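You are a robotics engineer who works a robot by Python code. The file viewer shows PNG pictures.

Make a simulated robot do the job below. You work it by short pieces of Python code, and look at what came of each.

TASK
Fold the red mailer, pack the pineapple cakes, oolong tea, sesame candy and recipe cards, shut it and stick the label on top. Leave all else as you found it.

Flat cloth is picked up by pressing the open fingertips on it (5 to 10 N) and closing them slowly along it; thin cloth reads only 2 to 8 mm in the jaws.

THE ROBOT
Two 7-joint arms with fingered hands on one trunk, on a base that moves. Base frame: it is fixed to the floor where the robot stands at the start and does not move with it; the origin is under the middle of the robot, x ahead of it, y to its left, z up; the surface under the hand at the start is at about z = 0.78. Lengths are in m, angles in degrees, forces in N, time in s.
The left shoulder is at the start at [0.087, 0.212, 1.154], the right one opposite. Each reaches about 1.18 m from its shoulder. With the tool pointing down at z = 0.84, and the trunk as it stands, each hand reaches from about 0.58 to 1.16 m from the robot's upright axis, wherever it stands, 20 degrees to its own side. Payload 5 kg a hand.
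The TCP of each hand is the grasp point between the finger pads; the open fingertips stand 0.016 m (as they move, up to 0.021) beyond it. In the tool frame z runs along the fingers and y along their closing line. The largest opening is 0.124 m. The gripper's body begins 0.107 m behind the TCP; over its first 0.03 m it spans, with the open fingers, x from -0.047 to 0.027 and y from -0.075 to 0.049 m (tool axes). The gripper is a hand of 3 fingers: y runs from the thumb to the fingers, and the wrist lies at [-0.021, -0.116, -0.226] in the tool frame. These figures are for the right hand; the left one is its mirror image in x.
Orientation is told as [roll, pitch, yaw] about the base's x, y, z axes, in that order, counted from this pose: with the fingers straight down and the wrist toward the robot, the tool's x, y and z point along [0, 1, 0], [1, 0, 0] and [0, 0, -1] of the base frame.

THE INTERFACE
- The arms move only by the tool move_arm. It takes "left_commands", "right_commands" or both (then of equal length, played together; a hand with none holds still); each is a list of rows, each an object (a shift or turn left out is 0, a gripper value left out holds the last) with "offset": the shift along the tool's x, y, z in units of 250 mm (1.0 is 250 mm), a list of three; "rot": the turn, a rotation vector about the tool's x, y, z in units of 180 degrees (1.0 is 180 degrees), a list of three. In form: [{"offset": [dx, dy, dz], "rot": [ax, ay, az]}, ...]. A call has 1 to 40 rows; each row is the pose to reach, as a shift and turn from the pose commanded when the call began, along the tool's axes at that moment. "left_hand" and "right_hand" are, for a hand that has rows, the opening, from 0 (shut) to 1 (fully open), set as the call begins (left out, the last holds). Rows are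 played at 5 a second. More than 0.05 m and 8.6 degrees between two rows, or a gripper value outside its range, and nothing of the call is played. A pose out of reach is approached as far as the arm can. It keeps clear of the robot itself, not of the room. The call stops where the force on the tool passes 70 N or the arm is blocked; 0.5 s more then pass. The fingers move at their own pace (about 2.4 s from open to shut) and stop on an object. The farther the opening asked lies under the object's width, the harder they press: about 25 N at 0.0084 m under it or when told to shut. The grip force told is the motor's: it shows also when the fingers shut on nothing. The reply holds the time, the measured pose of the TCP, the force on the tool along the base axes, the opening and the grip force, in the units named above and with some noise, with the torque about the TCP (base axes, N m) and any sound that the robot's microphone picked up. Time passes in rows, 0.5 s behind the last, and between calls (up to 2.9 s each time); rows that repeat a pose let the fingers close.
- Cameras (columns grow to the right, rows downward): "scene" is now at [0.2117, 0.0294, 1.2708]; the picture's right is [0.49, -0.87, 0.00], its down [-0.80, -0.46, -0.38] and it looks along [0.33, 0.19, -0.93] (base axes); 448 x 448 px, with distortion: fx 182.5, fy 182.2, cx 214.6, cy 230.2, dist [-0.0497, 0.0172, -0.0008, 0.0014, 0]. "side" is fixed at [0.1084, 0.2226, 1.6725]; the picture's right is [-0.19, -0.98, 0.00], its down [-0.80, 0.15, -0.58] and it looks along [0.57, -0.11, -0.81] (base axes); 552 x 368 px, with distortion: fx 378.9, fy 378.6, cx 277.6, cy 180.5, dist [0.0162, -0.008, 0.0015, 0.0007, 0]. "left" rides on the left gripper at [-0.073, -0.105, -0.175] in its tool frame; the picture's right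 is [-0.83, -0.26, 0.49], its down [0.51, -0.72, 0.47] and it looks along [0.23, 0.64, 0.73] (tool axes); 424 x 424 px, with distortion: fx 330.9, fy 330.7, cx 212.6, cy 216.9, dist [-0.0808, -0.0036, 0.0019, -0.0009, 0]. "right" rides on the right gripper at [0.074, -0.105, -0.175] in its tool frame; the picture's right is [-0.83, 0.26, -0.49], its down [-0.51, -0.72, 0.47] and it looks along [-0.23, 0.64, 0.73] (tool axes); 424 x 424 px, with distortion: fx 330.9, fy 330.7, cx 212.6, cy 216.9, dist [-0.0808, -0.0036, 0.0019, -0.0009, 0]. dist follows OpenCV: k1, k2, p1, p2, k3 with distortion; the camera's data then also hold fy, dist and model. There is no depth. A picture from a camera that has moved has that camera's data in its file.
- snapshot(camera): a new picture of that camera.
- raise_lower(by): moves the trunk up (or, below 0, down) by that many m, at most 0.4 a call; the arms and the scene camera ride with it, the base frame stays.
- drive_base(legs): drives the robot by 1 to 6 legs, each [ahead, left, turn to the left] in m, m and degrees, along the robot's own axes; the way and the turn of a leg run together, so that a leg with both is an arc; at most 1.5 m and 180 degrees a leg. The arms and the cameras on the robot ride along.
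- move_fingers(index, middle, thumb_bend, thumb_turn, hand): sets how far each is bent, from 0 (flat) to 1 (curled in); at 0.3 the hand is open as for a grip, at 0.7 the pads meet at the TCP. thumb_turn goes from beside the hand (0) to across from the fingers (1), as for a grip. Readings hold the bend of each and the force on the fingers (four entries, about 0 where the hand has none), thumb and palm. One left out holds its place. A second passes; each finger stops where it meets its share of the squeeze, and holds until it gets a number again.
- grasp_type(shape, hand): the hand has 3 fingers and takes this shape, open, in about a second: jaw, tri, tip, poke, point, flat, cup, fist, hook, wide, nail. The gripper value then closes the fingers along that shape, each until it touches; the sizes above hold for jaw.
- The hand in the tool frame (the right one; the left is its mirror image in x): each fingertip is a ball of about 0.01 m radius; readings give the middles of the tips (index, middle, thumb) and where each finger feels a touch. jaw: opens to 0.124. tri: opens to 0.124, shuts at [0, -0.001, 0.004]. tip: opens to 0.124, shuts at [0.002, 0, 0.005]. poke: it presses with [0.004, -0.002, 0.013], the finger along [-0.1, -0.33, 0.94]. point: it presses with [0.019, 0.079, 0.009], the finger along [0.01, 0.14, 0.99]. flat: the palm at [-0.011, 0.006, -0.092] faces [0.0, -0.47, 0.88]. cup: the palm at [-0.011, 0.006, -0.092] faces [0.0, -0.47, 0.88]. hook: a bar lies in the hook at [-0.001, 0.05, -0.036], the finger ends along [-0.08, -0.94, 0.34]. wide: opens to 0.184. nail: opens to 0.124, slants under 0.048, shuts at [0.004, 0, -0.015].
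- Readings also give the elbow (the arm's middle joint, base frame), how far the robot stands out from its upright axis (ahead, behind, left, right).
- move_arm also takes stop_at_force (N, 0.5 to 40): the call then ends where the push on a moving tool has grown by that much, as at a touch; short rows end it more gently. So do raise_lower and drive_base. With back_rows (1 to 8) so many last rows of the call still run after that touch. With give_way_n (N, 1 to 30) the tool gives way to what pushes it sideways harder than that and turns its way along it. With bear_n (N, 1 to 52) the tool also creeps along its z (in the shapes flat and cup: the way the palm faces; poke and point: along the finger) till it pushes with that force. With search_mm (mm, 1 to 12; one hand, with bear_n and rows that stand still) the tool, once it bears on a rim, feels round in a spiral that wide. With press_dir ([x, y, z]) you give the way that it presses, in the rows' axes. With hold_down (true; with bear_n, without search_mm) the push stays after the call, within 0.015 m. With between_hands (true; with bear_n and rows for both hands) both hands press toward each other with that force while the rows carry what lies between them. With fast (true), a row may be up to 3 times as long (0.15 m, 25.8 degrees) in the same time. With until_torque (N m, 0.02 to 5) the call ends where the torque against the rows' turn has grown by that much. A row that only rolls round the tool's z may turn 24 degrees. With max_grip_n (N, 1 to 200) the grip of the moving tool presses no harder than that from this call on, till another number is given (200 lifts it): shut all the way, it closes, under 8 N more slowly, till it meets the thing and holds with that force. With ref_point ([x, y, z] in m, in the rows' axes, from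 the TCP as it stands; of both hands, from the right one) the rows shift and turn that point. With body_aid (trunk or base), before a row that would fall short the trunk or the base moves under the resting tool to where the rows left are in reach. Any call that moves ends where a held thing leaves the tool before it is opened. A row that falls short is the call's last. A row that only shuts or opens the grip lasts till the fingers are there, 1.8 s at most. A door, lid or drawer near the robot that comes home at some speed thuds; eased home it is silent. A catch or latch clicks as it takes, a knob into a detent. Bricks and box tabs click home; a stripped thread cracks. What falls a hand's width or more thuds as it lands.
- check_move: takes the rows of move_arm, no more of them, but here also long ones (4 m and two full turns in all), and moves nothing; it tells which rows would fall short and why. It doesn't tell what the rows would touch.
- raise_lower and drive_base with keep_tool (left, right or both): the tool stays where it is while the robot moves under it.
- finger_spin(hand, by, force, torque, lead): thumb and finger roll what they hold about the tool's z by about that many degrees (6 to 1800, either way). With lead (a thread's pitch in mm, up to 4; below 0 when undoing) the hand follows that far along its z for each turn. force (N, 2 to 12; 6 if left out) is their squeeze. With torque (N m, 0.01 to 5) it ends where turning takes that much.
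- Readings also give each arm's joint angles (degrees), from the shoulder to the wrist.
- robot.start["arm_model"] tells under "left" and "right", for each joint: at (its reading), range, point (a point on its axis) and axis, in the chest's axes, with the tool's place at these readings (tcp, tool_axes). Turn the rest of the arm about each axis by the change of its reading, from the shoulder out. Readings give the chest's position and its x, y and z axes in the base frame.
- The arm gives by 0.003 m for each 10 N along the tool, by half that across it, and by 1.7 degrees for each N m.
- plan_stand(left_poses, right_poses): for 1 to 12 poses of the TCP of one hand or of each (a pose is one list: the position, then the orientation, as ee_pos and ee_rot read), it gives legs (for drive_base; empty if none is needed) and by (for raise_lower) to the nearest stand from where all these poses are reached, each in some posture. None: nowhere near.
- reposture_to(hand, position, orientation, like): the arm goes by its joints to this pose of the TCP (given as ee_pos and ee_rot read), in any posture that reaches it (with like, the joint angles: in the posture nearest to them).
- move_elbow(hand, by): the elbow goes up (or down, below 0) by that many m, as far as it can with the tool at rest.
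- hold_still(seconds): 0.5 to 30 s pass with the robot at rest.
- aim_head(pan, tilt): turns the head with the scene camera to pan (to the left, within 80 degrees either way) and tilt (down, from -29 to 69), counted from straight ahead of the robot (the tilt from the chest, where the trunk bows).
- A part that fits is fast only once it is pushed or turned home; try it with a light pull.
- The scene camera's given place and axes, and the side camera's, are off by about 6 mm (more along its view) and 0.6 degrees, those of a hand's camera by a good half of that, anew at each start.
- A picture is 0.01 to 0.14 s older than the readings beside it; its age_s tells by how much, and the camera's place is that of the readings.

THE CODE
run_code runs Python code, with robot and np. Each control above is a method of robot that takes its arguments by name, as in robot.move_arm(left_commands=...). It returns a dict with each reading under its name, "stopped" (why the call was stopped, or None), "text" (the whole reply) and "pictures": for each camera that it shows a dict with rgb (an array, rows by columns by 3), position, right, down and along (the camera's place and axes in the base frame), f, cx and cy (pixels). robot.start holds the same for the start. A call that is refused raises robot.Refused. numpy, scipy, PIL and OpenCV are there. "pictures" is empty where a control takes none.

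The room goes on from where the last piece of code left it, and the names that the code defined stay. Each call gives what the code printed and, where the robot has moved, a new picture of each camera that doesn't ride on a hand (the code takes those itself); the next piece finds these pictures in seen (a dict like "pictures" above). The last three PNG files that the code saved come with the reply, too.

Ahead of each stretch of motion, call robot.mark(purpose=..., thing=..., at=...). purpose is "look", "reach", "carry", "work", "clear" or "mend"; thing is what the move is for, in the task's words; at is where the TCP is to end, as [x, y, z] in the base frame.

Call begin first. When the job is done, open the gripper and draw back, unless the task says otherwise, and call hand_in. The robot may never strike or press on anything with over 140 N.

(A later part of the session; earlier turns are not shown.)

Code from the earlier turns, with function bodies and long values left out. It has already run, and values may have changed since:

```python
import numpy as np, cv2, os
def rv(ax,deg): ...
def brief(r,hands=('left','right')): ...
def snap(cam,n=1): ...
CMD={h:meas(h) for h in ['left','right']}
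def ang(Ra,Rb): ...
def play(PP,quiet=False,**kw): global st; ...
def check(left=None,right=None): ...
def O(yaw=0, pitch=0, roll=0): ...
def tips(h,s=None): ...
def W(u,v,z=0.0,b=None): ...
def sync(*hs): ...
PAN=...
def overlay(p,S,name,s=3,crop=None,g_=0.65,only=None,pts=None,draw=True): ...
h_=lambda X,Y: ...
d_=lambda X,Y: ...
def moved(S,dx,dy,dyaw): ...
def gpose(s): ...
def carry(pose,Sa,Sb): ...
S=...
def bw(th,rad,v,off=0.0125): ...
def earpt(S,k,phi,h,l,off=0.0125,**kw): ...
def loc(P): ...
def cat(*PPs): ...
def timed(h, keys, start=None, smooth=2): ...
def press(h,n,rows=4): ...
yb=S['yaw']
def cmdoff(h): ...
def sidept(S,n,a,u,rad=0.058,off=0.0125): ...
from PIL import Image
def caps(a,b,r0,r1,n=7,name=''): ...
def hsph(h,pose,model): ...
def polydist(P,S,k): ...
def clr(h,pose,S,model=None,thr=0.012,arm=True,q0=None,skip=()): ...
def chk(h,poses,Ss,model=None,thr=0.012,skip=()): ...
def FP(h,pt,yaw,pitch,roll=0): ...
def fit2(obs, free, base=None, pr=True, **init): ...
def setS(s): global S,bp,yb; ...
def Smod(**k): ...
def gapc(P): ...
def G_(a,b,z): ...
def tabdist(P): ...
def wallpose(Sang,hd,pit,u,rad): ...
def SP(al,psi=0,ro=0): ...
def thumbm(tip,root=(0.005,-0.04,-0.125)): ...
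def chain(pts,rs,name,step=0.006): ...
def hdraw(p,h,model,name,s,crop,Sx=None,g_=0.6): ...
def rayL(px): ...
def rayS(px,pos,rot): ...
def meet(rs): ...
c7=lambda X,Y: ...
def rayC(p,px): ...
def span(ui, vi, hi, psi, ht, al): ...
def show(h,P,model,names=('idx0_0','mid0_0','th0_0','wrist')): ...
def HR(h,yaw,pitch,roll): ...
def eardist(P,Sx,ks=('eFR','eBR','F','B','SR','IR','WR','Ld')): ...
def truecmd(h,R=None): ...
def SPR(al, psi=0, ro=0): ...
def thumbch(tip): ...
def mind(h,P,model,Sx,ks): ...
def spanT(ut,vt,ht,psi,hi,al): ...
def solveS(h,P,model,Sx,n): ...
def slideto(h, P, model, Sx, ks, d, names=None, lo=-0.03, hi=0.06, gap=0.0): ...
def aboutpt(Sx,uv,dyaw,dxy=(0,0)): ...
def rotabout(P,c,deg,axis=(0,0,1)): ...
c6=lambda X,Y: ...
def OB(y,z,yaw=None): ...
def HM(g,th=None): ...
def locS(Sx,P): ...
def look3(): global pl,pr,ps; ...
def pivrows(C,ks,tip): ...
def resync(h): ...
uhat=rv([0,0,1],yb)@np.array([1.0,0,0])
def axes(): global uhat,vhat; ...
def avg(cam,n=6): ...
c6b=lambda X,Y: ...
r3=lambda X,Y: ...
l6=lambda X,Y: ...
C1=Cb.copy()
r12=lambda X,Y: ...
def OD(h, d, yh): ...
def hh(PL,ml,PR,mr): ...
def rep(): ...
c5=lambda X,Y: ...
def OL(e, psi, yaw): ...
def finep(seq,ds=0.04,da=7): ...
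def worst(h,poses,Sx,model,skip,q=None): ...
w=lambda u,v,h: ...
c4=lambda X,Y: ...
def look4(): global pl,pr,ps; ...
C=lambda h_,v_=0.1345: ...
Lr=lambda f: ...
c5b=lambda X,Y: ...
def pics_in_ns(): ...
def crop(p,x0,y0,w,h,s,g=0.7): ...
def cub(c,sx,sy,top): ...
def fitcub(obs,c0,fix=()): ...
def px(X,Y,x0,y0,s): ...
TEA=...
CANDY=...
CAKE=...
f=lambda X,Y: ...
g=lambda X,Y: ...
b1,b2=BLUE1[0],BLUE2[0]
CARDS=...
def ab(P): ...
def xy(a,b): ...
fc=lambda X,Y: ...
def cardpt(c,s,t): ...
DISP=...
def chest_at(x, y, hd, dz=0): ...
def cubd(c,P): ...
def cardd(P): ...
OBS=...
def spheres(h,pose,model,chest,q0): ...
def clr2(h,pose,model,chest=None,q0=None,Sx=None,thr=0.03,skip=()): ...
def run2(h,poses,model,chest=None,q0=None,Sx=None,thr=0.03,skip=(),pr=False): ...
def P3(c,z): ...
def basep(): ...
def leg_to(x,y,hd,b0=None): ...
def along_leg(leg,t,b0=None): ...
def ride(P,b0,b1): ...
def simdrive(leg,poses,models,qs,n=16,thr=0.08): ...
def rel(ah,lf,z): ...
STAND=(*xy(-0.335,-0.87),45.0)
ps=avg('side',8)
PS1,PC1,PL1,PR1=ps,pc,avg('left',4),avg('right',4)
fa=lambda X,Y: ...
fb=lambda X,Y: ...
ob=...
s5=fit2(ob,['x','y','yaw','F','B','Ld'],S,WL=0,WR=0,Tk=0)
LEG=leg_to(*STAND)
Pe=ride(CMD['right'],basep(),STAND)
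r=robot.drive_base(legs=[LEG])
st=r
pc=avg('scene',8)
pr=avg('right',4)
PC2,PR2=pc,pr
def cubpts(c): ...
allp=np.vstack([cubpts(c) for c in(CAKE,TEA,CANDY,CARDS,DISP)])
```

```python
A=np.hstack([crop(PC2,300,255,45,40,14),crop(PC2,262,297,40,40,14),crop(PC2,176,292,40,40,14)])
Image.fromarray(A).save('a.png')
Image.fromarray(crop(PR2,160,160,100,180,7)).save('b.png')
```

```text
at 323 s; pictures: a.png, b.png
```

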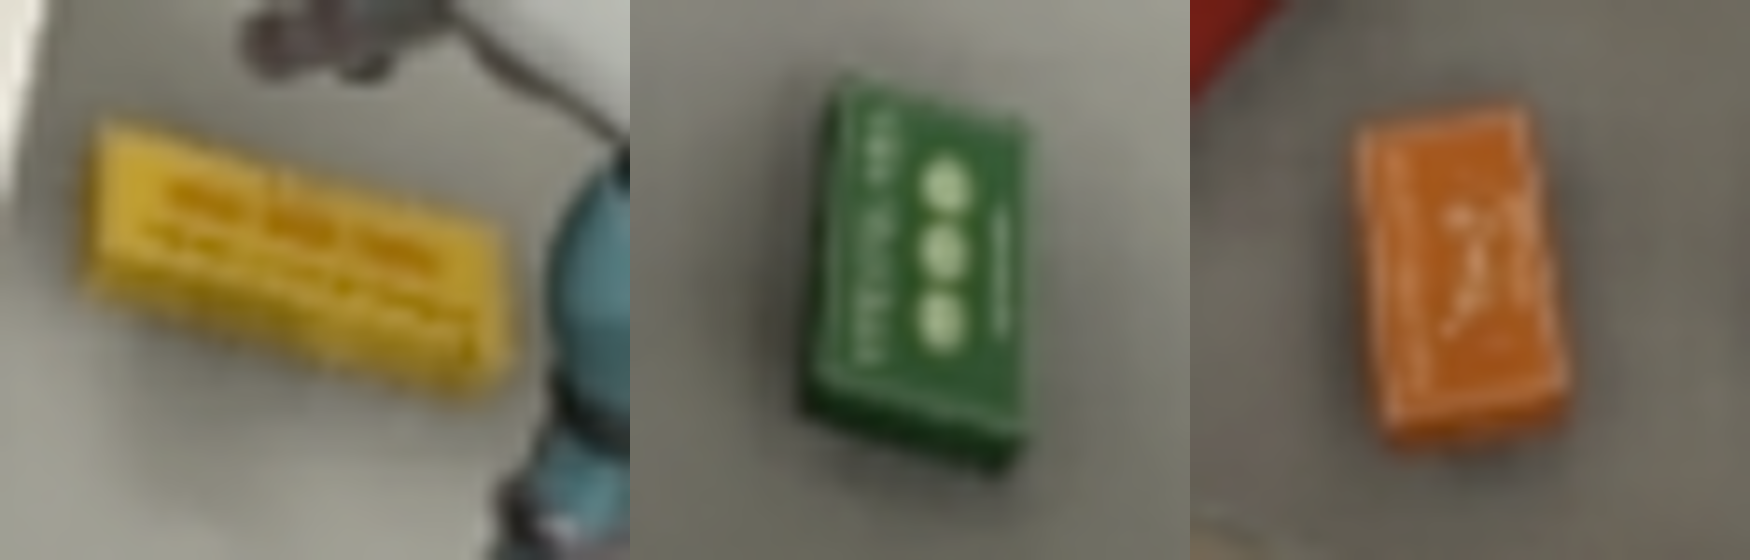

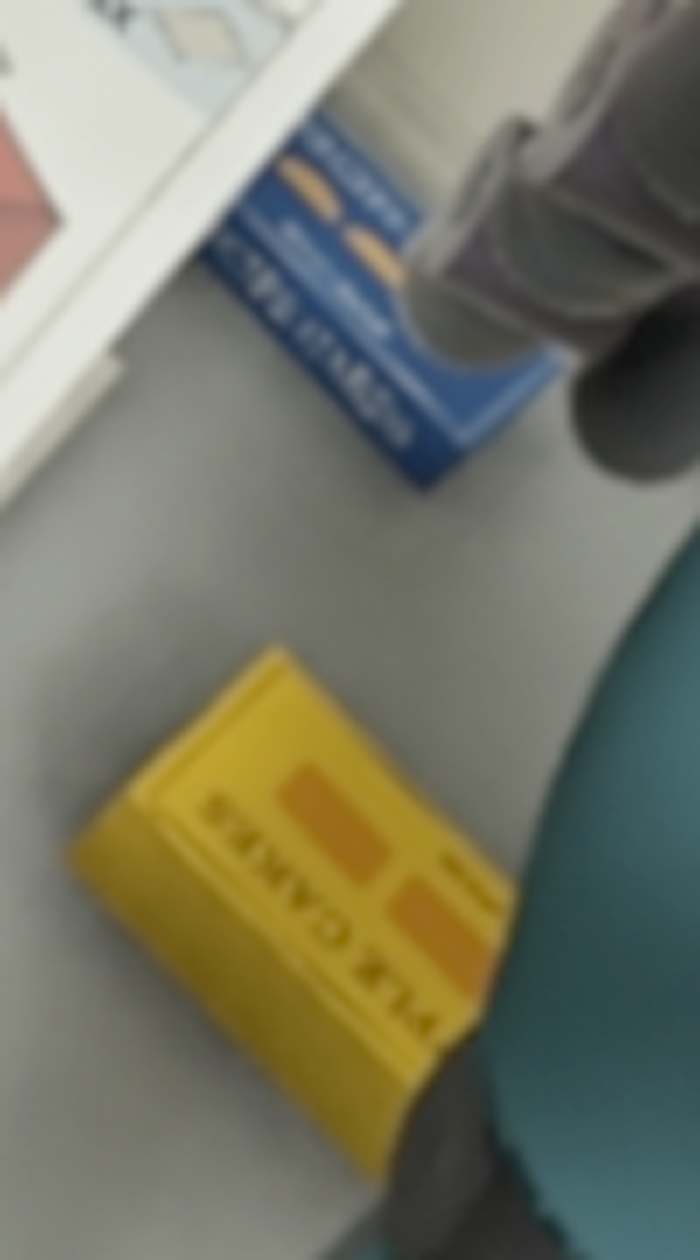

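```python
f=lambda X,Y:px(X,Y,300,255,14); g=lambda X,Y:px(X,Y,160,160,7)
oh=[(PR2,g(280,643),-1,1,1),(PR2,g(128,795),-1,-1,1),(PR2,g(65,858),-1,-1,0),(PR2,g(408,1090),None,-1,1),(PR2,g(375,1182),None,-1,0),(PR2,g(517,888),None,1,1)]
oc=[(PC2,f(100,118),-1,1,1),(PC2,f(95,245),-1,-1,1),(PC2,f(78,292),-1,-1,0),(PC2,f(506,228),1,1,1),(PC2,f(512,362),1,-1,1),(PC2,f(478,402),1,-1,0)]
_=fitcub(oh,[*CAKE[:3],0.125,*CAKE[4:]],fix=(3,)); _=fitcub(oc,CAKE); CAKE=fitcub(oh+oh+oc,CAKE)
f=lambda X,Y:px(X-630,Y,262,297,14)
TEA2=fitcub([(PC2,f(842,75),1,1,1),(PC2,f(1033,120),1,-1,1),(PC2,f(1030,437),-1,-1,1),(PC2,f(818,378),-1,1,1),(PC2,f(798,415),-1,1,0),(PC2,f(1008,474),-1,-1,0)],TEA)
f=lambda X,Y:px(X-1190,Y,176,292,14)
CANDY2=fitcub([(PC2,f(1353,125),1,1,1),(PC2,f(1528,103),1,-1,1),(PC2,f(1572,395),-1,-1,1),(PC2,f(1383,425),-1,1,1),(PC2,f(1390,452),-1,1,0),(PC2,f(1570,425),-1,-1,0)],CANDY)
# cards: long axis along the wall
C0=[CARDS[0],CARDS[1],CARDS[2]-90,0.09,0.056,0.02]
f=lambda X,Y:px(X,Y,120,10,10); g2=lambda X,Y:px(X-800,Y,0,90,10)
oB=[(b1,f(490,176),1,-1,1),(b1,f(472,280),-1,-1,1),(b1,f(316,380),-1,1,1),(b1,f(350,422),-1,1,0),(b1,f(497,322),-1,-1,0),(b1,f(524,228),1,-1,0)]
oR=[(PR2,g(425,495),1,-1,0),(PR2,g(455,455),1,-1,1),(PR2,g(200,255),None,-1,0),(PR2,g(232,212),None,-1,1),(PR2,g(328,103),None,1,1),(PR2,g(425,208),None,1,1)]
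_=fitcub(oR,C0,fix=(3,)); CARDS2=fitcub(oR+oR+oB,C0); print(ab(CARDS2),ab(CAKE))
```

```text
[1.0479, -0.5377, -67.5308, 0.125, 0.0579, 0.025] res [0.3, 0.3, -0.2, 0.1, -0.3, -0.1, 0.2, 0.1, 0.0]
[1.0484, -0.5391, -67.9447, 0.1283, 0.0561, 0.0254] res [0.1, 0.1, 0.2, -0.0, -0.3, -0.3, -0.4, -0.1, 0.2, 0.0, 0.2, 0.2]
[1.0485, -0.5392, -67.5797, 0.1281, 0.0578, 0.025] res [0.3, 0.3, -0.2, 0.0, -0.3, -0.2, 0.3, 0.1, -0.0, 0.3, 0.3, -0.2, 0.0, -0.3, -0.2, 0.3, 0.1, -0.0, 0.1, 0.1, 0.3, 0.3, -0.3, -0.0, -0.5, -0.2, 0.2, 0.1, 0.2, 0.3]
[0.7443, -0.5056, 26.6639, 0.0903, 0.0548, 0.0255] res [-0.2, -0.2, 0.1, 0.2, 0.1, 0.1, 0.1, 0.1, 0.1, -0.0, -0.2, -0.1]
[0.5215, -0.2406, 53.9447, 0.0875, 0.0512, 0.0201] res [0.3, 0.2, 0.1, -0.3, -0.3, -0.1, -0.1, 0.1, -0.1, 0.2, 0.1, -0.2]
[1.1564, -0.3748, -69.8718, 0.09, 0.0641, 0.0157] res [-0.5, -0.3, 0.5, 0.3, 0.2, -0.1, -0.1, 0.1]
[1.1545, -0.3768, -70.4591, 0.0884, 0.0606, 0.0168] res [-0.8, 0.0, 0.6, 0.2, 0.0, 0.3, -0.6, -0.6, -0.8, 0.0, 0.6, 0.2, 0.0, 0.3, -0.6, -0.6, 0.1, 0.7, -0.7, -1.3, -1.2, 0.1, -1.1, 0.6, 0.2, -0.5, -0.1, 0.2]
[ 0.61120344 -0.98384432] [ 0.45071807 -1.09273754]
at 323 s; pictures: none, as the robot has not moved
```

```python
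TEA,CANDY,CARDS=TEA2,CANDY2,CARDS2
DISP=np.array([0.657,-0.3585,28.4,0.106,0.118,0.0644])
OBS.update(tea=TEA,candy=CANDY,cake=CAKE,cards=CARDS,disp=DISP)
print(st['left_fingertips'])
def held(Lx,Ly,H,zb=0.023,x0=0):
    out=[]; r=H/2
    for x in np.linspace(-Lx/2+r*0.7,Lx/2-r*0.7,7):
        for y in np.linspace(-Ly/2+r*0.7,Ly/2-r*0.7,4): out.append(('pack',np.array([x+x0,y,zb-r]),r))
    return out
def Wp(u,v,z): return np.ravel(W(u,v,z))
def xyz(a,b,z): return np.array([*xy(a,b),z])
Gc=(P3(CAKE,0.803),O(CAKE[2]+90))
A1=timed('right',[(6,(Gc[0]+[-0.012,-0.004,0.07],Gc[1])),(9,(Gc[0]+[0,0,0.008],Gc[1])),(10,Gc)])
b,Q=run2('right',A1,HM(0.085)); print(b,Q[-1].round())
Rb_=O(yb+90)
Bc=(Wp(0.010,0.042,0.803+0.003),Rb_)
C1=timed('right',[(1,(Gc[0]+[0,0,0.012],Gc[1])),(4,(Gc[0]+[-0.03,-0.01,0.08],Gc[1])),(10,(xyz(0.21,-0.98,0.93),O(48))),(17,(Wp(-0.02,-0.24,0.935),O(85))),(23,(Wp(0.0,0.02,0.925),Rb_)),(25,(Wp(0.005,0.04,0.885),Rb_)),(28,(Wp(0.01,0.042,0.825),Rb_)),(29,(Wp(0.01,0.042,0.815),Rb_))],start=Gc)
mC=HM(0.058)+held(0.128,0.058,0.025)
b,Q2=run2('right',C1,mC,q0=Q[-1],skip=('cake',),pr=True); print(b)
print(min(hh(CMD['left'],HM(0.04),P,mC) for P in C1))
check(right=A1[1::2]+C1)
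```

```text
[[-0.0095, 0.0313, 0.0051], [0.0166, 0.0311, 0.0031], [-0.0008, -0.0317, 0.0028]]
{'cake': ('idx0_0', 0.012, 8), 'table': ('idx0_0', 0.008, 9)} [ 70.  71. -86.  99.  32. -47.  78.]
Traceback (most recent call last):
  File "code198", line 17, in <module>
    C1=timed('right',[(1,(Gc[0]+[0,0,0.012],Gc[1])),(4,(Gc[0]+[-0.03,-0.01,0.08],Gc[1])),(10,(xyz(0.21,-0.98,0.93),O(48))),(17,(Wp(-0.02,-0.24,0.935),O(85))),(23,(Wp(0.0,0.02,0.925),Rb_)),(25,(Wp(0.005,0.04,0.885),Rb_)),(28,(Wp(0.01,0.042,0.825),Rb_)),(29,(Wp(0.01,0.042,0.815),Rb_))],start=Gc)
  File "code50", line 11, in timed
    assert mx<0.05 and ma<8.6,(h,mx,ma)
           ^^^^^^^^^^^^^^^^^^
AssertionError: ('right', np.float64(0.12550544121946475), np.float64(5.2857142857142865))
at 323 s; pictures: none, as the robot has not moved
```

```python
def Wp(u,v,z): P=np.ravel(W(u,v,0)).copy(); P[2]=z; return P
C1=timed('right',[(1,(Gc[0]+[0,0,0.012],Gc[1])),(4,(Gc[0]+[-0.03,-0.01,0.08],Gc[1])),(10,(xyz(0.21,-0.98,0.93),O(48))),(18,(Wp(-0.02,-0.24,0.935),O(85))),(24,(Wp(0.0,0.02,0.925),Rb_)),(26,(Wp(0.005,0.04,0.885),Rb_)),(29,(Wp(0.01,0.042,0.825),Rb_)),(30,(Wp(0.01,0.042,0.815),Rb_))],start=Gc)
mC=HM(0.058)+held(0.128,0.058,0.025)
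b,Q2=run2('right',C1,mC,q0=Q[-1],skip=('cake',),pr=True); print(b)
print(min(hh(CMD['left'],HM(0.04),P,mC) for P in C1))
check(right=A1+C1)
```

```text
0 [ 1.045 -0.54   0.819] [ 71  72 -86 101  33 -48  77] {'table': ('pack', 0.016)} 
1 [ 1.038 -0.543  0.838] [ 72  73 -86 103  34 -50  77] {} 
2 [ 1.027 -0.545  0.859] [ 73  75 -85 107  35 -52  76] {'card': ('pack', 0.029)} 
3 [ 1.008 -0.547  0.877] [ 73  77 -85 111  35 -53  76] {'card': ('pack', 0.021)} 
4 [ 0.977 -0.545  0.89 ] [ 73  79 -85 115  34 -54  75] {'card': ('pack', 0.008)} 
5 [ 0.94  -0.542  0.899] [ 73  80 -85 120  33 -54  75] {'card': ('pack', 0.027)} 
6 [ 0.901 -0.539  0.907] [ 73  81 -86 125  32 -55  74] {} 
7 [ 0.861 -0.535  0.914] [ 73  82 -86 130  30 -55  73] {} 
8 [ 0.823 -0.53   0.922] [ 72  82 -87 134  29 -56  72] {} 
9 [ 0.785 -0.516  0.927] [ 72  81 -87 137  28 -58  71] {} 
10 [ 0.75  -0.491  0.93 ] [ 72  77 -87 139  28 -60  70] {} 
11 [ 0.716 -0.458  0.931] [ 73  71 -87 140  27 -63  69] {} 
12 [ 0.682 -0.423  0.932] [ 74  65 -88 140  28 -66  67] {} 
13 [ 0.648 -0.387  0.933] [ 74  59 -88 139  28 -68  66] {} 
14 [ 0.615 -0.352  0.933] [ 75  53 -89 138  29 -70  64] {} 
15 [ 0.581 -0.317  0.934] [ 76  46 -89 135  30 -71  63] {} 
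16 [ 0.549 -0.281  0.934] [ 77  40 -89 133  31 -71  61] {} 
17 [ 0.525 -0.244  0.934] [ 78  35 -90 129  33 -70  58] {} 
18 [ 0.513 -0.203  0.933] [ 80  30 -90 123  35 -69  55] {} 
19 [ 0.509 -0.16   0.932] [ 81  26 -90 117  38 -66  52] {} 
20 [ 0.507 -0.117  0.93 ] [ 82  22 -89 111  41 -63  48] {} 
21 [ 0.504 -0.073  0.928] [ 83  18 -89 104  44 -61  44] {} 
22 [ 0.502 -0.032  0.926] [ 84  14 -89  97  47 -58  39] {} 
23 [0.501 0.001 0.918] [ 84  11 -90  91  50 -55  35] {} 
24 [0.501 0.021 0.904] [ 84   8 -90  86  51 -53  32] {'Ld': ('pack', 0.025)} 
25 [0.502 0.031 0.885] [ 83   7 -90  83  51 -51  31] {'F': ('pack', 0.028), 'B': ('pack', 0.022), 'Ld': ('pack', 0.021), 'Tk': ('w1', 0.021)} 
26 [0.504 0.034 0.865] [ 82   6 -91  81  50 -50  30] {'F': ('pack', 0.029), 'B': ('pack', 0.017), 'eFL': ('idx0_4', 0.028), 'eBL': ('mid0_4', 0.023), 'Ld': ('pack', 0.02), 'WR': ('ball', 0.025), 'Tk': ('w1', 0.015), 'SL': ('idx0_4', 0.025), 'TL': ('idx0_4', 0.018), 'IL': ('mid0_4', 0.018)} 
27 [0.505 0.036 0.846] [ 81   6 -92  79  50 -48  30] {'B': ('pack', 0.014), 'eFL': ('idx1_1', 0.019), 'eBL': ('mid1_2', 0.015), 'Ld': ('w1', 0.024), 'WR': ('ball', 0.01), 'Tk': ('w1', 0.012), 'SL': ('idx1_3', 0.017), 'TL': ('idx1_3', 0.01), 'IL': ('idx1_3', 0.01)} 
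28 [0.506 0.036 0.829] [ 80   6 -92  78  49 -47  29] {'table': ('pack', 0.026), 'base': ('pack', 0.022), 'B': ('pack', 0.011), 'eFL': ('idx1_4', 0.013), 'eBL': ('mid1_5', 0.009), 'Ld': ('w1', 0.015), 'WR': ('ball', -0.002), 'Tk': ('w1', 0.011), 'SL': ('idx1_5', 0.012), 'TL': ('idx1_5', 0.004), 'IL': ('idx1_5', 0.004)} 
29 [0.507 0.037 0.815] [ 79   5 -92  76  49 -46  29] {'table': ('pack', 0.012), 'base': ('pack', 0.008), 'B': ('pack', 0.01), 'eFL': ('idx1_5', 0.009), 'eBL': ('mid1_5', 0.007), 'Ld': ('w1', 0.01), 'WR': ('ball', -0.012), 'Tk': ('w1', 0.01), 'SL': ('idx1_5', 0.011), 'TL': ('idx1_5', 0.005), 'IL': ('idx1_5', 0.003)} 
{'table': ('pack', 0.012, 29), 'card': ('pack', 0.008, 4), 'Ld': ('w1', 0.01, 29), 'F': ('pack', 0.028, 25), 'B': ('pack', 0.01, 29), 'Tk': ('w1', 0.01, 29), 'eFL': ('idx1_5', 0.009, 29), 'eBL': ('mid1_5', 0.007, 29), 'WR': ('ball', -0.012, 29), 'SL': ('idx1_5', 0.011, 29), 'TL': ('idx1_5', 0.004, 28), 'IL': ('idx1_5', 0.003, 29), 'base': ('pack', 0.008, 29)}
(0.107, 'idx1_5', 'cam')
right : every row is in reach
right fingertips at the last pose, as now bent (base frame): [[0.489, 0.105, 0.811], [0.513, 0.108, 0.81], [0.517, -0.037, 0.813]]
at 323 s; pictures: scene, side
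```

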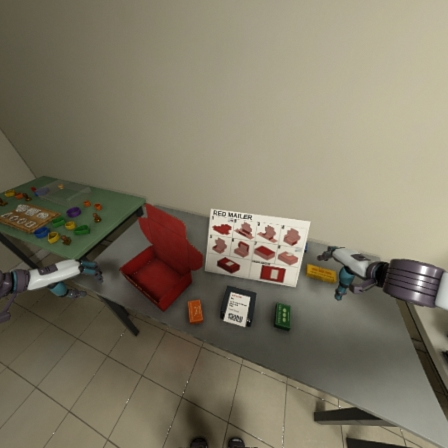

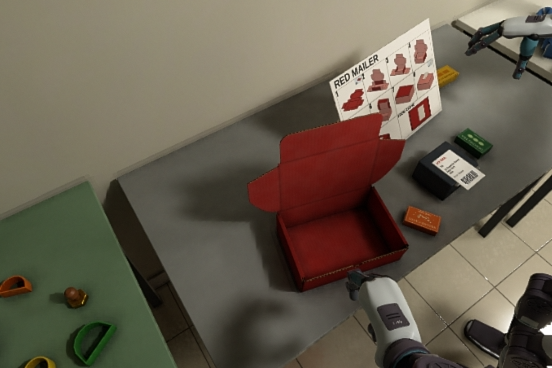

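```python
def OR(yaw,lean=0,pitch=0):
    # lean>0: the hand's body leans toward the tool's +x (right hand: to its left)
    return O(yaw,pitch,0)@rv([0,1,0],-lean)
print((OR(0,10)@[0,0,-1]).round(3))
LN=10
xo=0.004
Rg=OR(CAKE[2]+90,LN); Gc=(P3(CAKE,0.802)+O(CAKE[2]+90)[:,0]*xo,Rg)
A1=timed('right',[(6,(Gc[0]+[-0.012,-0.004,0.07],Gc[1])),(9,(Gc[0]+[0,0,0.008],Gc[1])),(10,Gc)])
b,Q=run2('right',A1,HM(0.085)); print(b,Q[-1].round())
def heldR(G,c,inset=0.7):
    x,y,yaw,L,W_,H=c[:6]; r=H/2; out=[]
    for a in np.linspace(-L/2+r*inset,L/2-r*inset,7):
        for b in np.linspace(-W_/2+r*inset,W_/2-r*inset,4): out.append(('pack',G[1].T@(np.array([x,y,0.78+r])+rv([0,0,1],yaw)@[a,b,0]-G[0]),r))
    return out
mC=HM(0.058)+heldR(Gc,CAKE)
Rb_=OR(yb+90,LN); u_,v_=0.010-xo,-0.052
C1=timed('right',[(1,(Gc[0]+[0,0,0.012],Rg)),(4,(xyz(0.41,-1.11,0.885),Rg)),(8,(xyz(0.25,-1.06,0.925),OR(36,LN))),(12,(xyz(0.17,-0.89,0.935),OR(58,LN))),(19,(Wp(-0.025,-0.22,0.935),OR(88,LN))),(23,(Wp(-0.003,v_-0.008,0.92),Rb_)),(25,(Wp(u_-0.002,v_,0.88),Rb_)),(28,(Wp(u_,v_,0.822),Rb_)),(29,(Wp(u_,v_,0.812),Rb_))],start=Gc)
b,Q2=run2('right',C1+[(Wp(u_,v_,0.805),Rb_)],mC,q0=Q[-1],skip=('cake',),thr=0.04); print(b,Q2[-1].round())
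print(min(hh(CMD['left'],HM(0.04),P,mC) for P in C1))
```

```text
[0.    0.174 0.985]
{'cake': ('idx0_0', 0.012, 8), 'table': ('idx0_0', 0.006, 9)} [ 71.  67. -86.  99.  29. -59.  75.]
{'table': ('pack', 0.003, 29), 'card': ('pack', 0.04, 4), 'Ld': ('pack', 0.019, 24), 'WR': ('pack', 0.035, 21), 'SR': ('th0_1', 0.028, 25), 'TR': ('th0_4', 0.02, 26), 'IR': ('th0_4', 0.02, 26), 'eFR': ('th1_1', 0.027, 27), 'eBR': ('th0_0', 0.027, 27), 'F': ('pack', 0.028, 29), 'B': ('pack', 0.009, 28), 'base': ('pack', -0.001, 29)} [ 75.  14. -94.  94.  30. -56.  38.]
(0.121, 'idx1_4', 'idx2_8')
at 323 s; pictures: none, as the robot has not moved
```

```python
robot.mark(purpose='reach',thing='pineapple cakes',at=Gc[0].round(3).tolist())
r=play({'right':A1},right_hand=0.68)
PR3=snap('right')
assert not r['stopped'] and abs(r['right_ft_force'][2])<4
r=play({'right':[Gc]},right_hand=0.0,max_grip_n=12)
print(tips('right').round(4),r['right_touch'])
pr=snap('right')
Image.fromarray(np.hstack([crop(PR3,0,0,424,424,2),crop(pr,0,0,424,424,2)])).save('c.png')
```

```text
t 325.2 stopped: None
right pos [1.0467, -0.536, 0.8019] rot [-10.0, 0.0, 22.6] F [0.5, 0.0, 0.5] T [-0.02, 0.01, 0.03] gap 0.0851 gf 0.1 ff [0.1, 0.1, 0.1, 0.0, 0.1, 0.0] 
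   q [69.7, 67.1, -85.0, 99.2, 28.5, -58.9, 74.5] elbow [0.8307, -0.9475, 1.2222]
  >> right joints allow a turn about the tool's z of: [120.0, -210.0]
t 327.6 stopped: None
right pos [1.0462, -0.537, 0.8007] rot [-10.0, 0.0, 22.6] F [-0.1, -0.5, -0.1] T [-0.01, 0.01, 0.03] gap 0.0481 gf 12.2 ff [7.6, 4.4, 0.0, 0.0, 11.8, 0.0] 
   q [69.7, 67.1, -85.0, 99.2, 28.4, -58.8, 74.5] elbow [0.8287, -0.9492, 1.2208]
  >> right joints allow a turn about the tool's z of: [120.0, -210.0]
[[ 1.0692 -0.5192  0.7948]
 [ 1.0787 -0.5407  0.7999]
 [ 1.009  -0.5534  0.7982]] [[0.0084, 0.0219, 0.0061], [-0.0163, 0.0221, 0.0038], [0.0002, -0.0328, 0.003]]
at 328 s; pictures: scene, side, c.png
```

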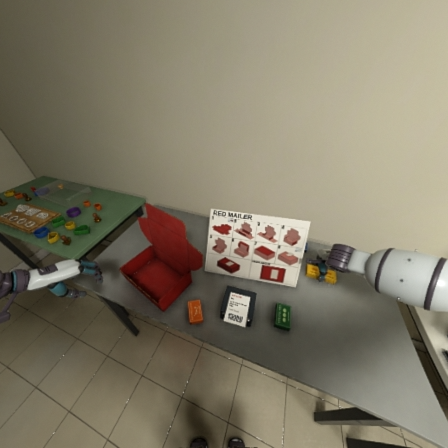

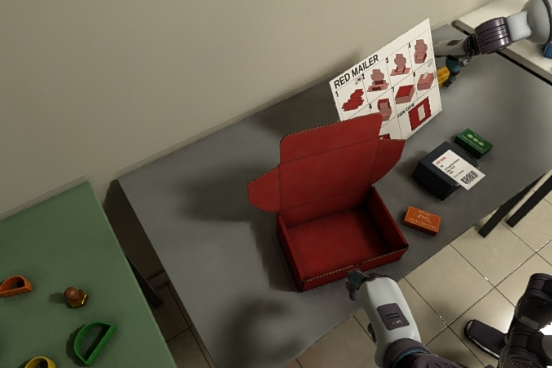

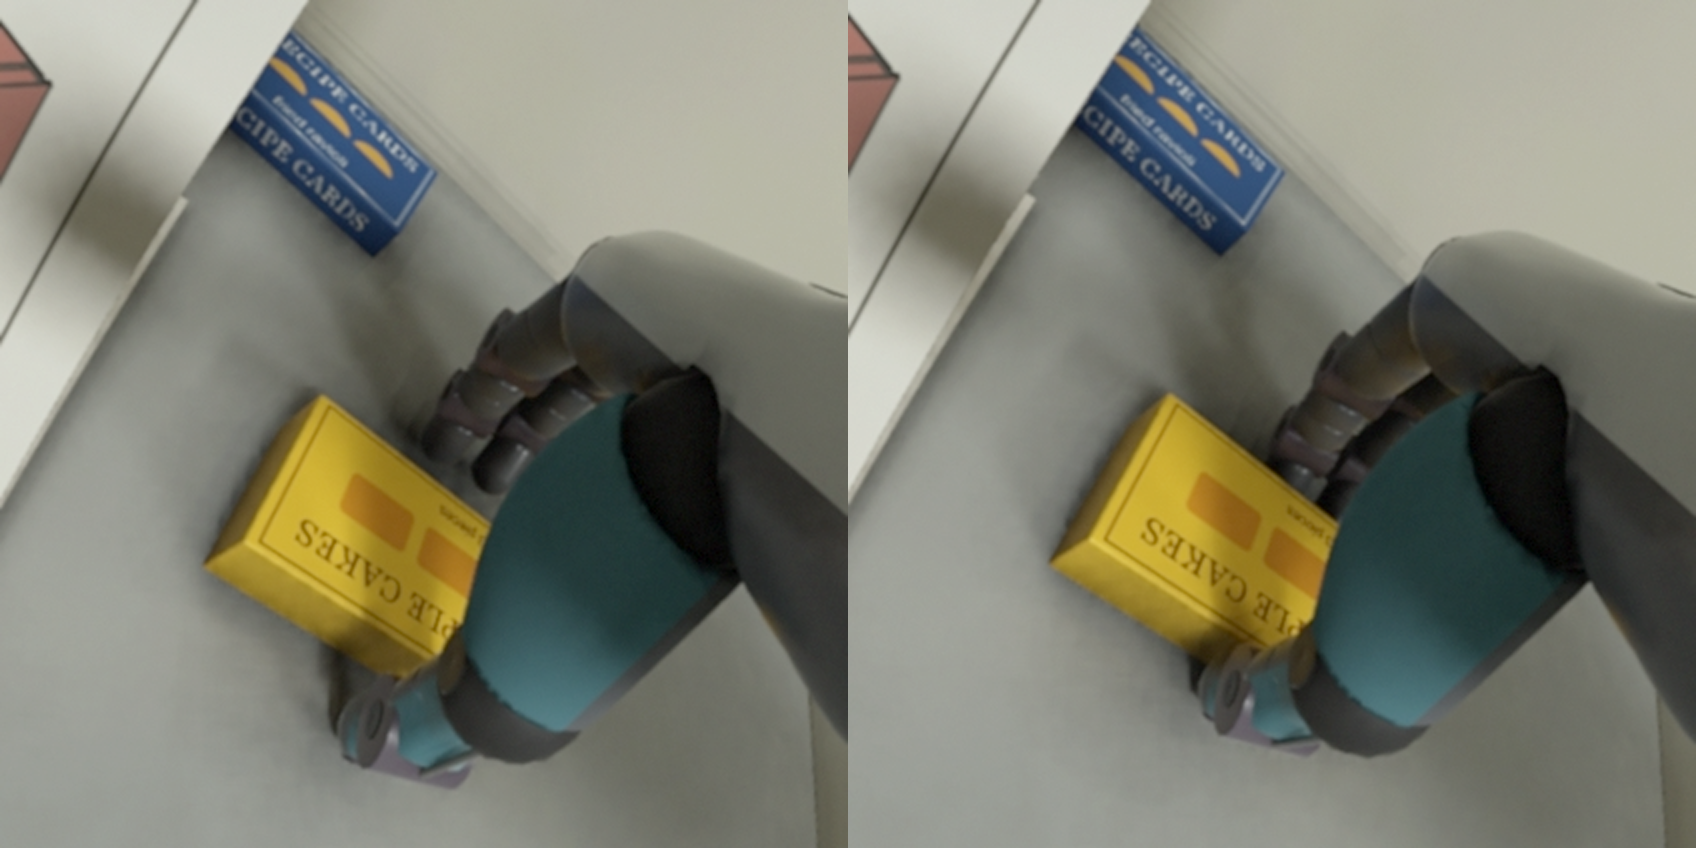

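```python
v_=-0.0465
C1=timed('right',[(1,(Gc[0]+[0,0,0.012],Rg)),(4,(xyz(0.41,-1.11,0.885),Rg)),(8,(xyz(0.25,-1.06,0.925),OR(36,LN))),(12,(xyz(0.17,-0.89,0.935),OR(58,LN))),(19,(Wp(-0.025,-0.22,0.935),OR(88,LN))),(23,(Wp(-0.003,v_-0.008,0.92),Rb_)),(25,(Wp(u_-0.002,v_,0.88),Rb_)),(28,(Wp(u_,v_,0.822),Rb_)),(29,(Wp(u_,v_,0.812),Rb_))])
robot.mark(purpose='carry',thing='pineapple cakes',at=Wp(u_,v_,0.805).round(3).tolist())
r=play({'right':C1})
if not r['stopped'] and r['right_ft_force'][2]<2:
    r=play({'right':[(Wp(u_,v_,z),Rb_) for z in(0.807,0.803,0.80)]},stop_at_force=2.5)
look4()
```

```text
t 333.9 stopped: None
right pos [0.5171, -0.052, 0.8122] rot [-9.8, -0.1, 97.3] F [0.0, -0.7, -0.7] T [-0.02, 0.0, -0.01] gap 0.0466 gf 12.1 ff [8.3, 4.4, 0.0, 0.0, 12.8, 0.1] 
   q [76.1, 13.5, -93.8, 94.0, 30.7, -56.3, 38.2] elbow [0.753, -0.5344, 1.1178]
  >> right joints allow a turn about the tool's z of: [100.0, -190.0]
t 335.1 stopped: stopped in row 3 (right hand): the force on the tool changed by as much as was asked; the commanded pose now lies on the row's line, as far along as the tool got
right pos [0.514, -0.0521, 0.805] rot [-9.8, -0.1, 97.3] F [0.4, 0.2, -2.0] T [0.0, -0.02, -0.01] gap 0.0466 gf 12.1 ff [8.3, 4.7, 0.1, 0.0, 12.8, 0.0] 
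   q [75.4, 13.2, -93.8, 93.3, 30.1, -55.9, 38.2] elbow [0.7506, -0.5354, 1.1112]
  >> right joints allow a turn about the tool's z of: [100.0, -190.0]
  >> stopped in row 3 (right hand): the force on the tool changed by as much as was asked; the commanded pose now lies on the row's line, as far along as the tool got
at 335 s; pictures: scene, side, a.png, c.png
```

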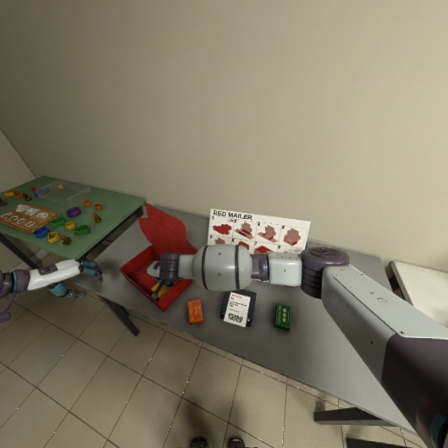

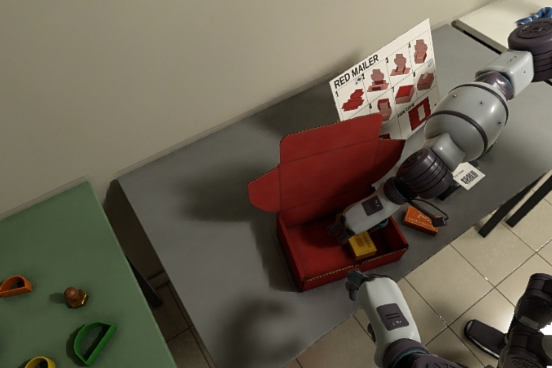

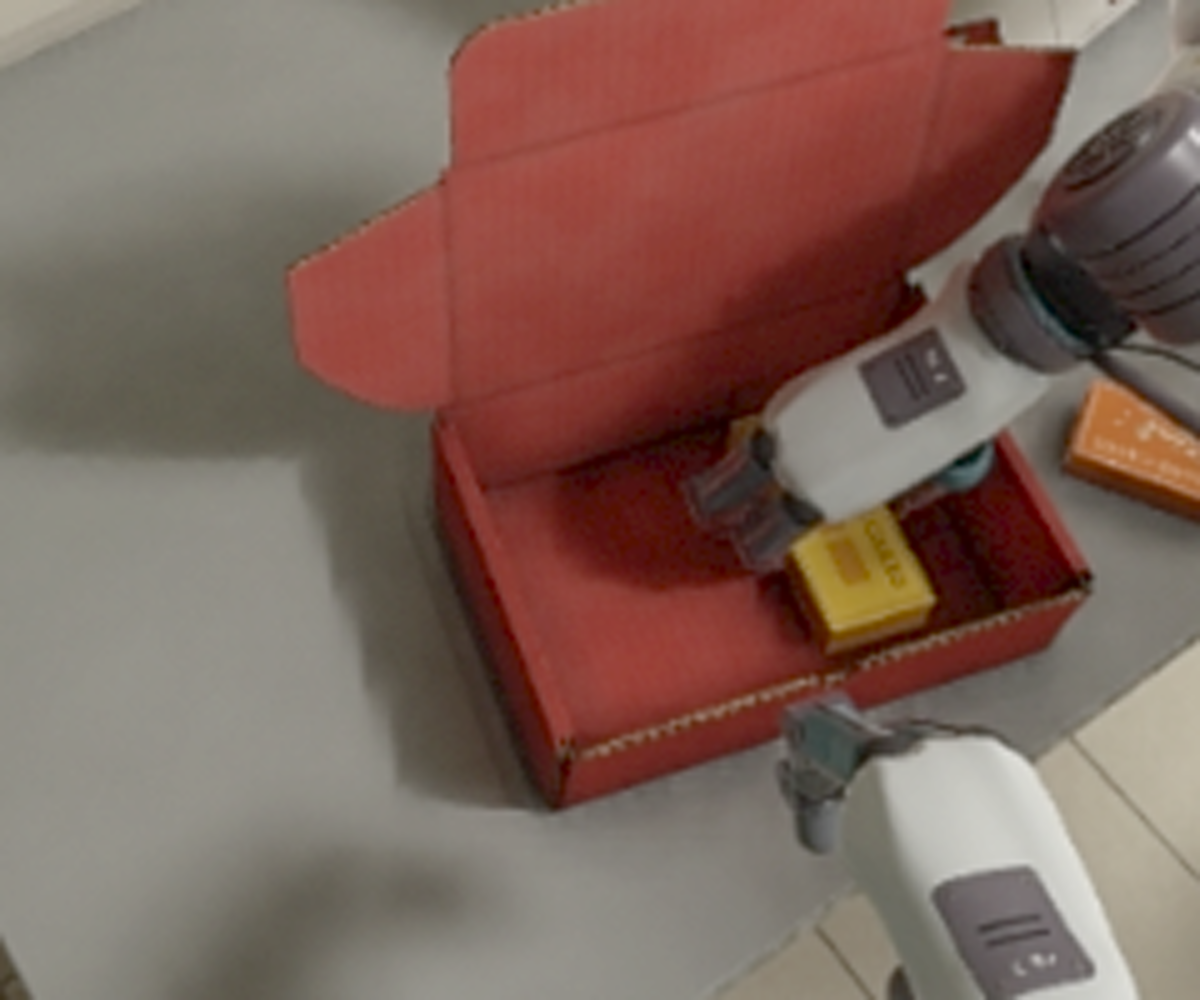

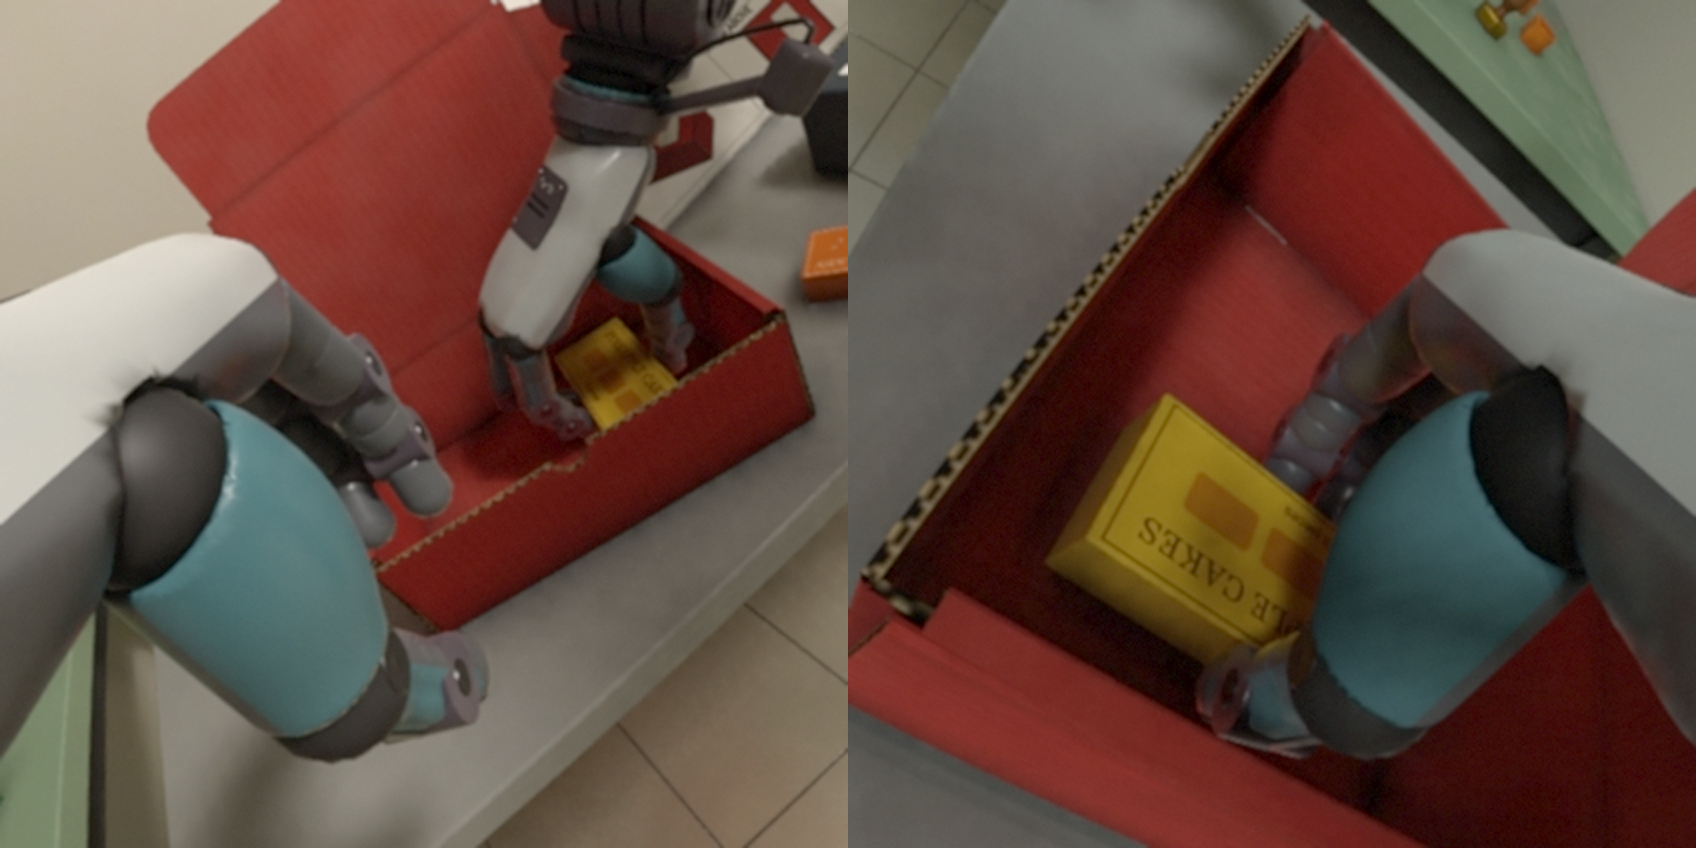

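```python
resync('right'); p0,R0_=CMD['right']; print(p0)
OBS['cake']=[*Wp(0.010,-0.052,0)[:2],yb,0.128,0.058,0.025,0.783]
LN=14
Gt=(P3(TEA,0.800),OR(TEA[2]+90,LN))
A2=timed('right',[(2,(p0+[0,0,0.001],R0_)),(6,(p0+[0,0,0.085]-0.008*uhat,R0_)),(8,(Wp(-0.015,-0.10,0.915),R0_)),(12,(Wp(0.0,-0.27,0.92),OR(105,12))),(17,(Gt[0]+[-0.01,0.025,0.10],Gt[1])),(19,(Gt[0]+[0,0,0.055],Gt[1])),(22,(Gt[0]+[0,0,0.006],Gt[1])),(23,Gt)])
b,Q=run2('right',A2,HM(0.076),thr=0.04); print(b,Q[-1].round())
mT=HM(0.055)+heldR(Gt,TEA); Rb_=OR(yb+90,LN); u_,v_=0.008,0.038
C2=timed('right',[(1,(Gt[0]+[0,0,0.012],Gt[1])),(5,(Gt[0]+[-0.012,0.01,0.095],Gt[1])),(12,(Wp(-0.015,-0.25,0.93),OR(103,LN))),(18,(Wp(-0.005,v_-0.02,0.92),Rb_)),(20,(Wp(u_-0.002,v_,0.88),Rb_)),(23,(Wp(u_,v_,0.82),Rb_)),(24,(Wp(u_,v_,0.81),Rb_))],start=Gt)
b,Q2=run2('right',C2+[(Wp(u_,v_,0.804),Rb_)],mT,q0=Q[-1],skip=('tea',),thr=0.04); print(b,Q2[-1].round())
print(min(hh(CMD['left'],HM(0.04),P,mT) for P in C2))
```

```text
[ 0.51458455 -0.05270573  0.80413526]
Traceback (most recent call last):
  File "code203", line 5, in <module>
    A2=timed('right',[(2,(p0+[0,0,0.001],R0_)),(6,(p0+[0,0,0.085]-0.008*uhat,R0_)),(8,(Wp(-0.015,-0.10,0.915),R0_)),(12,(Wp(0.0,-0.27,0.92),OR(105,12))),(17,(Gt[0]+[-0.01,0.025,0.10],Gt[1])),(19,(Gt[0]+[0,0,0.055],Gt[1])),(22,(Gt[0]+[0,0,0.006],Gt[1])),(23,Gt)])
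  File "code50", line 11, in timed
    assert mx<0.05 and ma<8.6,(h,mx,ma)
           ^^^^^^^^^^^^^^^^^^
AssertionError: ('right', np.float64(0.057245706668471556), np.float64(2.366701125523776))
at 335 s; pictures: scene, side
```

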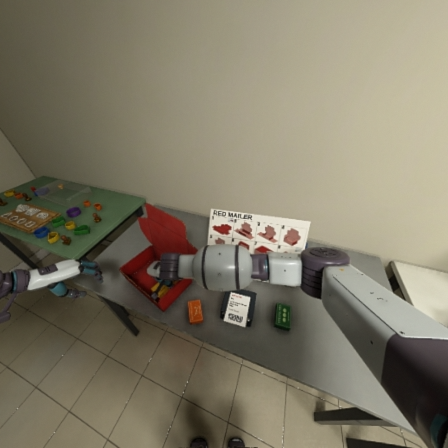

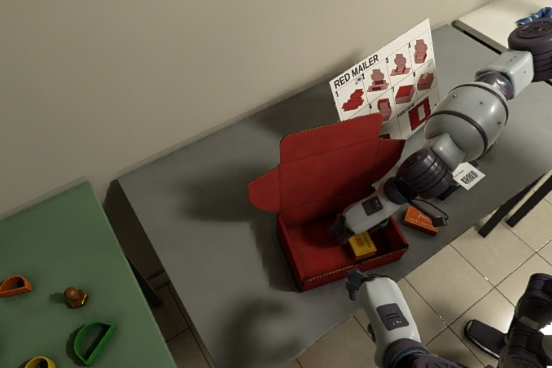

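```python
def flow(h,way,start=None,smooth=2):
    # way: (pose, step per row in m) ; a step >= 1 is a row count
    cur=CMD[h] if start is None else start; k=0; keys=[]
    for P,s in way:
        n=int(s) if s>=1 else max(1,int(np.ceil(max(np.linalg.norm(P[0]-cur[0])/s,ang(P[1],cur[1])/7.5)-0.15)))
        k+=n; keys.append((k,P)); cur=P
    return timed(h,keys,start,smooth)
up=lambda P,z,d=(0,0):(P[0]+[d[0],d[1],z],P[1])
P0=(p0,R0_)
A2=flow('right',[(up(P0,0.001),2),((p0+[0,0,0.085]-0.008*uhat,R0_),0.024),((Wp(-0.015,-0.10,0.915),R0_),0.035),((Wp(0.0,-0.27,0.92),OR(105,12)),0.044),(up(Gt,0.10,(-0.01,0.025)),0.044),(up(Gt,0.055),0.03),(up(Gt,0.006),0.018),(Gt,1)])
b,Q=run2('right',A2,HM(0.076),thr=0.04); print(len(A2),b,Q[-1].round())
mT=HM(0.055)+heldR(Gt,TEA); Rb_=OR(yb+90,LN); u_,v_=0.008,0.038
def carry_tea(v_):
    return flow('right',[(up(Gt,0.012),1),(up(Gt,0.10,(-0.012,0.005)),0.025),((Wp(-0.015,-0.25,0.93),OR(103,LN)),0.044),((Wp(-0.005,v_-0.02,0.92),Rb_),0.044),((Wp(u_-0.002,v_,0.88),Rb_),0.025),((Wp(u_,v_,0.82),Rb_),0.02),((Wp(u_,v_,0.81),Rb_),1)],start=Gt)
C2=carry_tea(v_)
b,Q2=run2('right',C2+[(Wp(u_,v_,0.804),Rb_)],mT,q0=Q[-1],skip=('tea',),thr=0.04); print(len(C2),b,Q2[-1].round())
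print(min(hh(CMD['left'],HM(0.04),P,mT) for P in C2))
```

```text
25 {'cake': ('th0_1', 0.004, 0), 'table': ('idx0_0', 0.003, 24), 'base': ('idx0_0', 0.006, 0), 'eFR': ('th0_1', 0.024, 3), 'eBR': ('th0_0', 0.023, 0), 'WR': ('ball', 0.037, 0), 'SR': ('th0_0', 0.019, 5), 'TR': ('th0_0', 0.014, 5), 'IR': ('th0_0', 0.014, 5), 'label': ('idx1_5', 0.035, 23), 'disp': ('idx1_5', 0.03, 23), 'tea': ('th0_2', 0.009, 24)} [  81.   74. -111.  123.   50.  -20.  -12.]
25 {'disp': ('idx1_5', 0.034, 0), 'label': ('idx1_5', 0.039, 0), 'table': ('pack', 0.004, 25), 'SR': ('pack', 0.037, 15), 'TR': ('pack', 0.037, 15), 'IR': ('pack', 0.038, 15), 'eFL': ('idx1_5', 0.012, 23), 'Tk': ('ball', 0.034, 21), 'SL': ('idx1_5', 0.015, 24), 'TL': ('mid1_5', 0.008, 23), 'IL': ('idx1_5', 0.007, 24), 'B': ('pack', 0.029, 25), 'eBL': ('mid1_5', 0.012, 24), 'Ld': ('ball', 0.032, 24), 'WR': ('ball', -0.002, 25), 'cake': ('th0_0', 0.013, 24), 'base': ('pack', 0.0, 25)} [ 77.   3. -94.  79.  31. -54.  35.]
(0.086, 'idx1_5', 'cam')
at 335 s; pictures: none, as the robot has not moved
```

```python
LN=18
Gt=(P3(TEA,0.8005),OR(TEA[2]+90,LN))
A2=flow('right',[(up(P0,0.001),2),((p0+[0,0,0.085]-0.008*uhat,R0_),0.024),((Wp(-0.015,-0.10,0.915),R0_),0.035),((Wp(0.0,-0.27,0.92),OR(105,14)),0.044),(up(Gt,0.10,(-0.01,0.025)),0.044),(up(Gt,0.055),0.03),(up(Gt,0.006),0.018),(Gt,1)])
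b,Q=run2('right',A2,HM(0.076),thr=0.03); print(len(A2),b,Q[-1].round())
mT=HM(0.055)+heldR(Gt,TEA); Rb_=OR(yb+86,LN); u_,v_=0.0,0.038
C2=carry_tea(v_)
b2,Q2=run2('right',C2+[(Wp(u_,v_,0.804),Rb_)],mT,q0=Q[-1],skip=('tea',),thr=0.04); print(len(C2),b2,Q2[-1].round())
print(min(hh(CMD['left'],HM(0.04),P,mT) for P in C2))
assert b2['WR'][1]>0.012 and 'ERR' not in b
robot.mark(purpose='reach',thing='oolong tea',at=Gt[0].round(3).tolist())
r=play({'right':A2},right_hand=0.6)
PR4=snap('right')
assert not r['stopped'] and abs(r['right_ft_force'][2])<4
r=play({'right':[Gt]},right_hand=0.0,max_grip_n=12)
print(tips('right').round(4),r['right_touch'])
pr=snap('right')
Image.fromarray(np.hstack([crop(PR4,0,0,424,424,2),crop(pr,0,0,424,424,2)])).save('c.png')
ps=avg('side',4); overlay(ps,S,'a.png',5,(230,130,470,330),0.55,pts=np.array([cub([*OBS['cake'][:5],0.028],sx,sy,1) for sx in(-1,1) for sy in(-1,1)]),draw=False)
```

```text
25 {'cake': ('th0_1', 0.004, 0), 'table': ('idx0_0', 0.003, 24), 'base': ('idx0_0', 0.006, 0), 'eFR': ('th0_1', 0.024, 3), 'eBR': ('th0_0', 0.023, 0), 'SR': ('th0_0', 0.019, 5), 'TR': ('th0_0', 0.014, 5), 'IR': ('th0_0', 0.014, 5), 'tea': ('th0_2', 0.009, 24), 'disp': ('idx1_5', 0.03, 23)} [  79.   75. -110.  124.   36.  -20.   -2.]
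25 {'disp': ('idx1_5', 0.033, 0), 'label': ('idx1_5', 0.039, 0), 'table': ('pack', 0.004, 25), 'SR': ('pack', 0.037, 15), 'TR': ('pack', 0.037, 15), 'eBR': ('pack', 0.04, 15), 'IR': ('pack', 0.038, 15), 'F': ('pack', 0.036, 24), 'eFL': ('idx1_5', 0.01, 23), 'SL': ('idx1_5', 0.013, 25), 'TL': ('idx1_5', 0.007, 23), 'IL': ('idx1_5', 0.006, 23), 'eBL': ('mid1_5', 0.013, 24), 'WR': ('ball', 0.014, 25), 'cake': ('th0_0', 0.013, 24), 'base': ('pack', -0.0, 25), 'B': ('pack', 0.036, 25)} [ 76.   1. -95.  80.  25. -61.  40.]
(0.068, 'idx1_5', 'cam')
t 340.5 stopped: None
right pos [0.7468, -0.5041, 0.8023] rot [-18.2, 0.1, 116.5] F [-0.2, -0.3, 0.8] T [0.02, 0.03, 0.01] gap 0.0749 gf 0.0 ff [0.0, 0.0, 0.0, 0.1, 0.1, 0.0] 
   q [78.3, 74.6, -108.3, 124.3, 36.6, -20.8, -2.6] elbow [0.816, -0.998, 1.2637]
  >> right joints allow a turn about the tool's z of: [220.0, -220.0]
t 342.0 stopped: None
right pos [0.7467, -0.5044, 0.8025] rot [-18.2, 0.1, 116.5] F [0.2, -0.5, 0.3] T [-0.01, -0.01, 0.01] gap 0.0491 gf 11.8 ff [4.1, 2.9, 0.0, 0.0, 7.2, 0.1] 
   q [78.3, 74.7, -108.3, 124.3, 36.5, -20.9, -2.6] elbow [0.816, -0.998, 1.2637]
  >> right joints allow a turn about the tool's z of: [220.0, -220.0]
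[[ 0.7264 -0.479   0.7955]
 [ 0.7465 -0.4686  0.8018]
 [ 0.7651 -0.5389  0.7991]] [[0.0091, 0.0249, 0.0048], [-0.0156, 0.0236, 0.005], [0.0001, -0.03, 0.0043]]
at 342 s; pictures: scene, side, c.png, a.png
```

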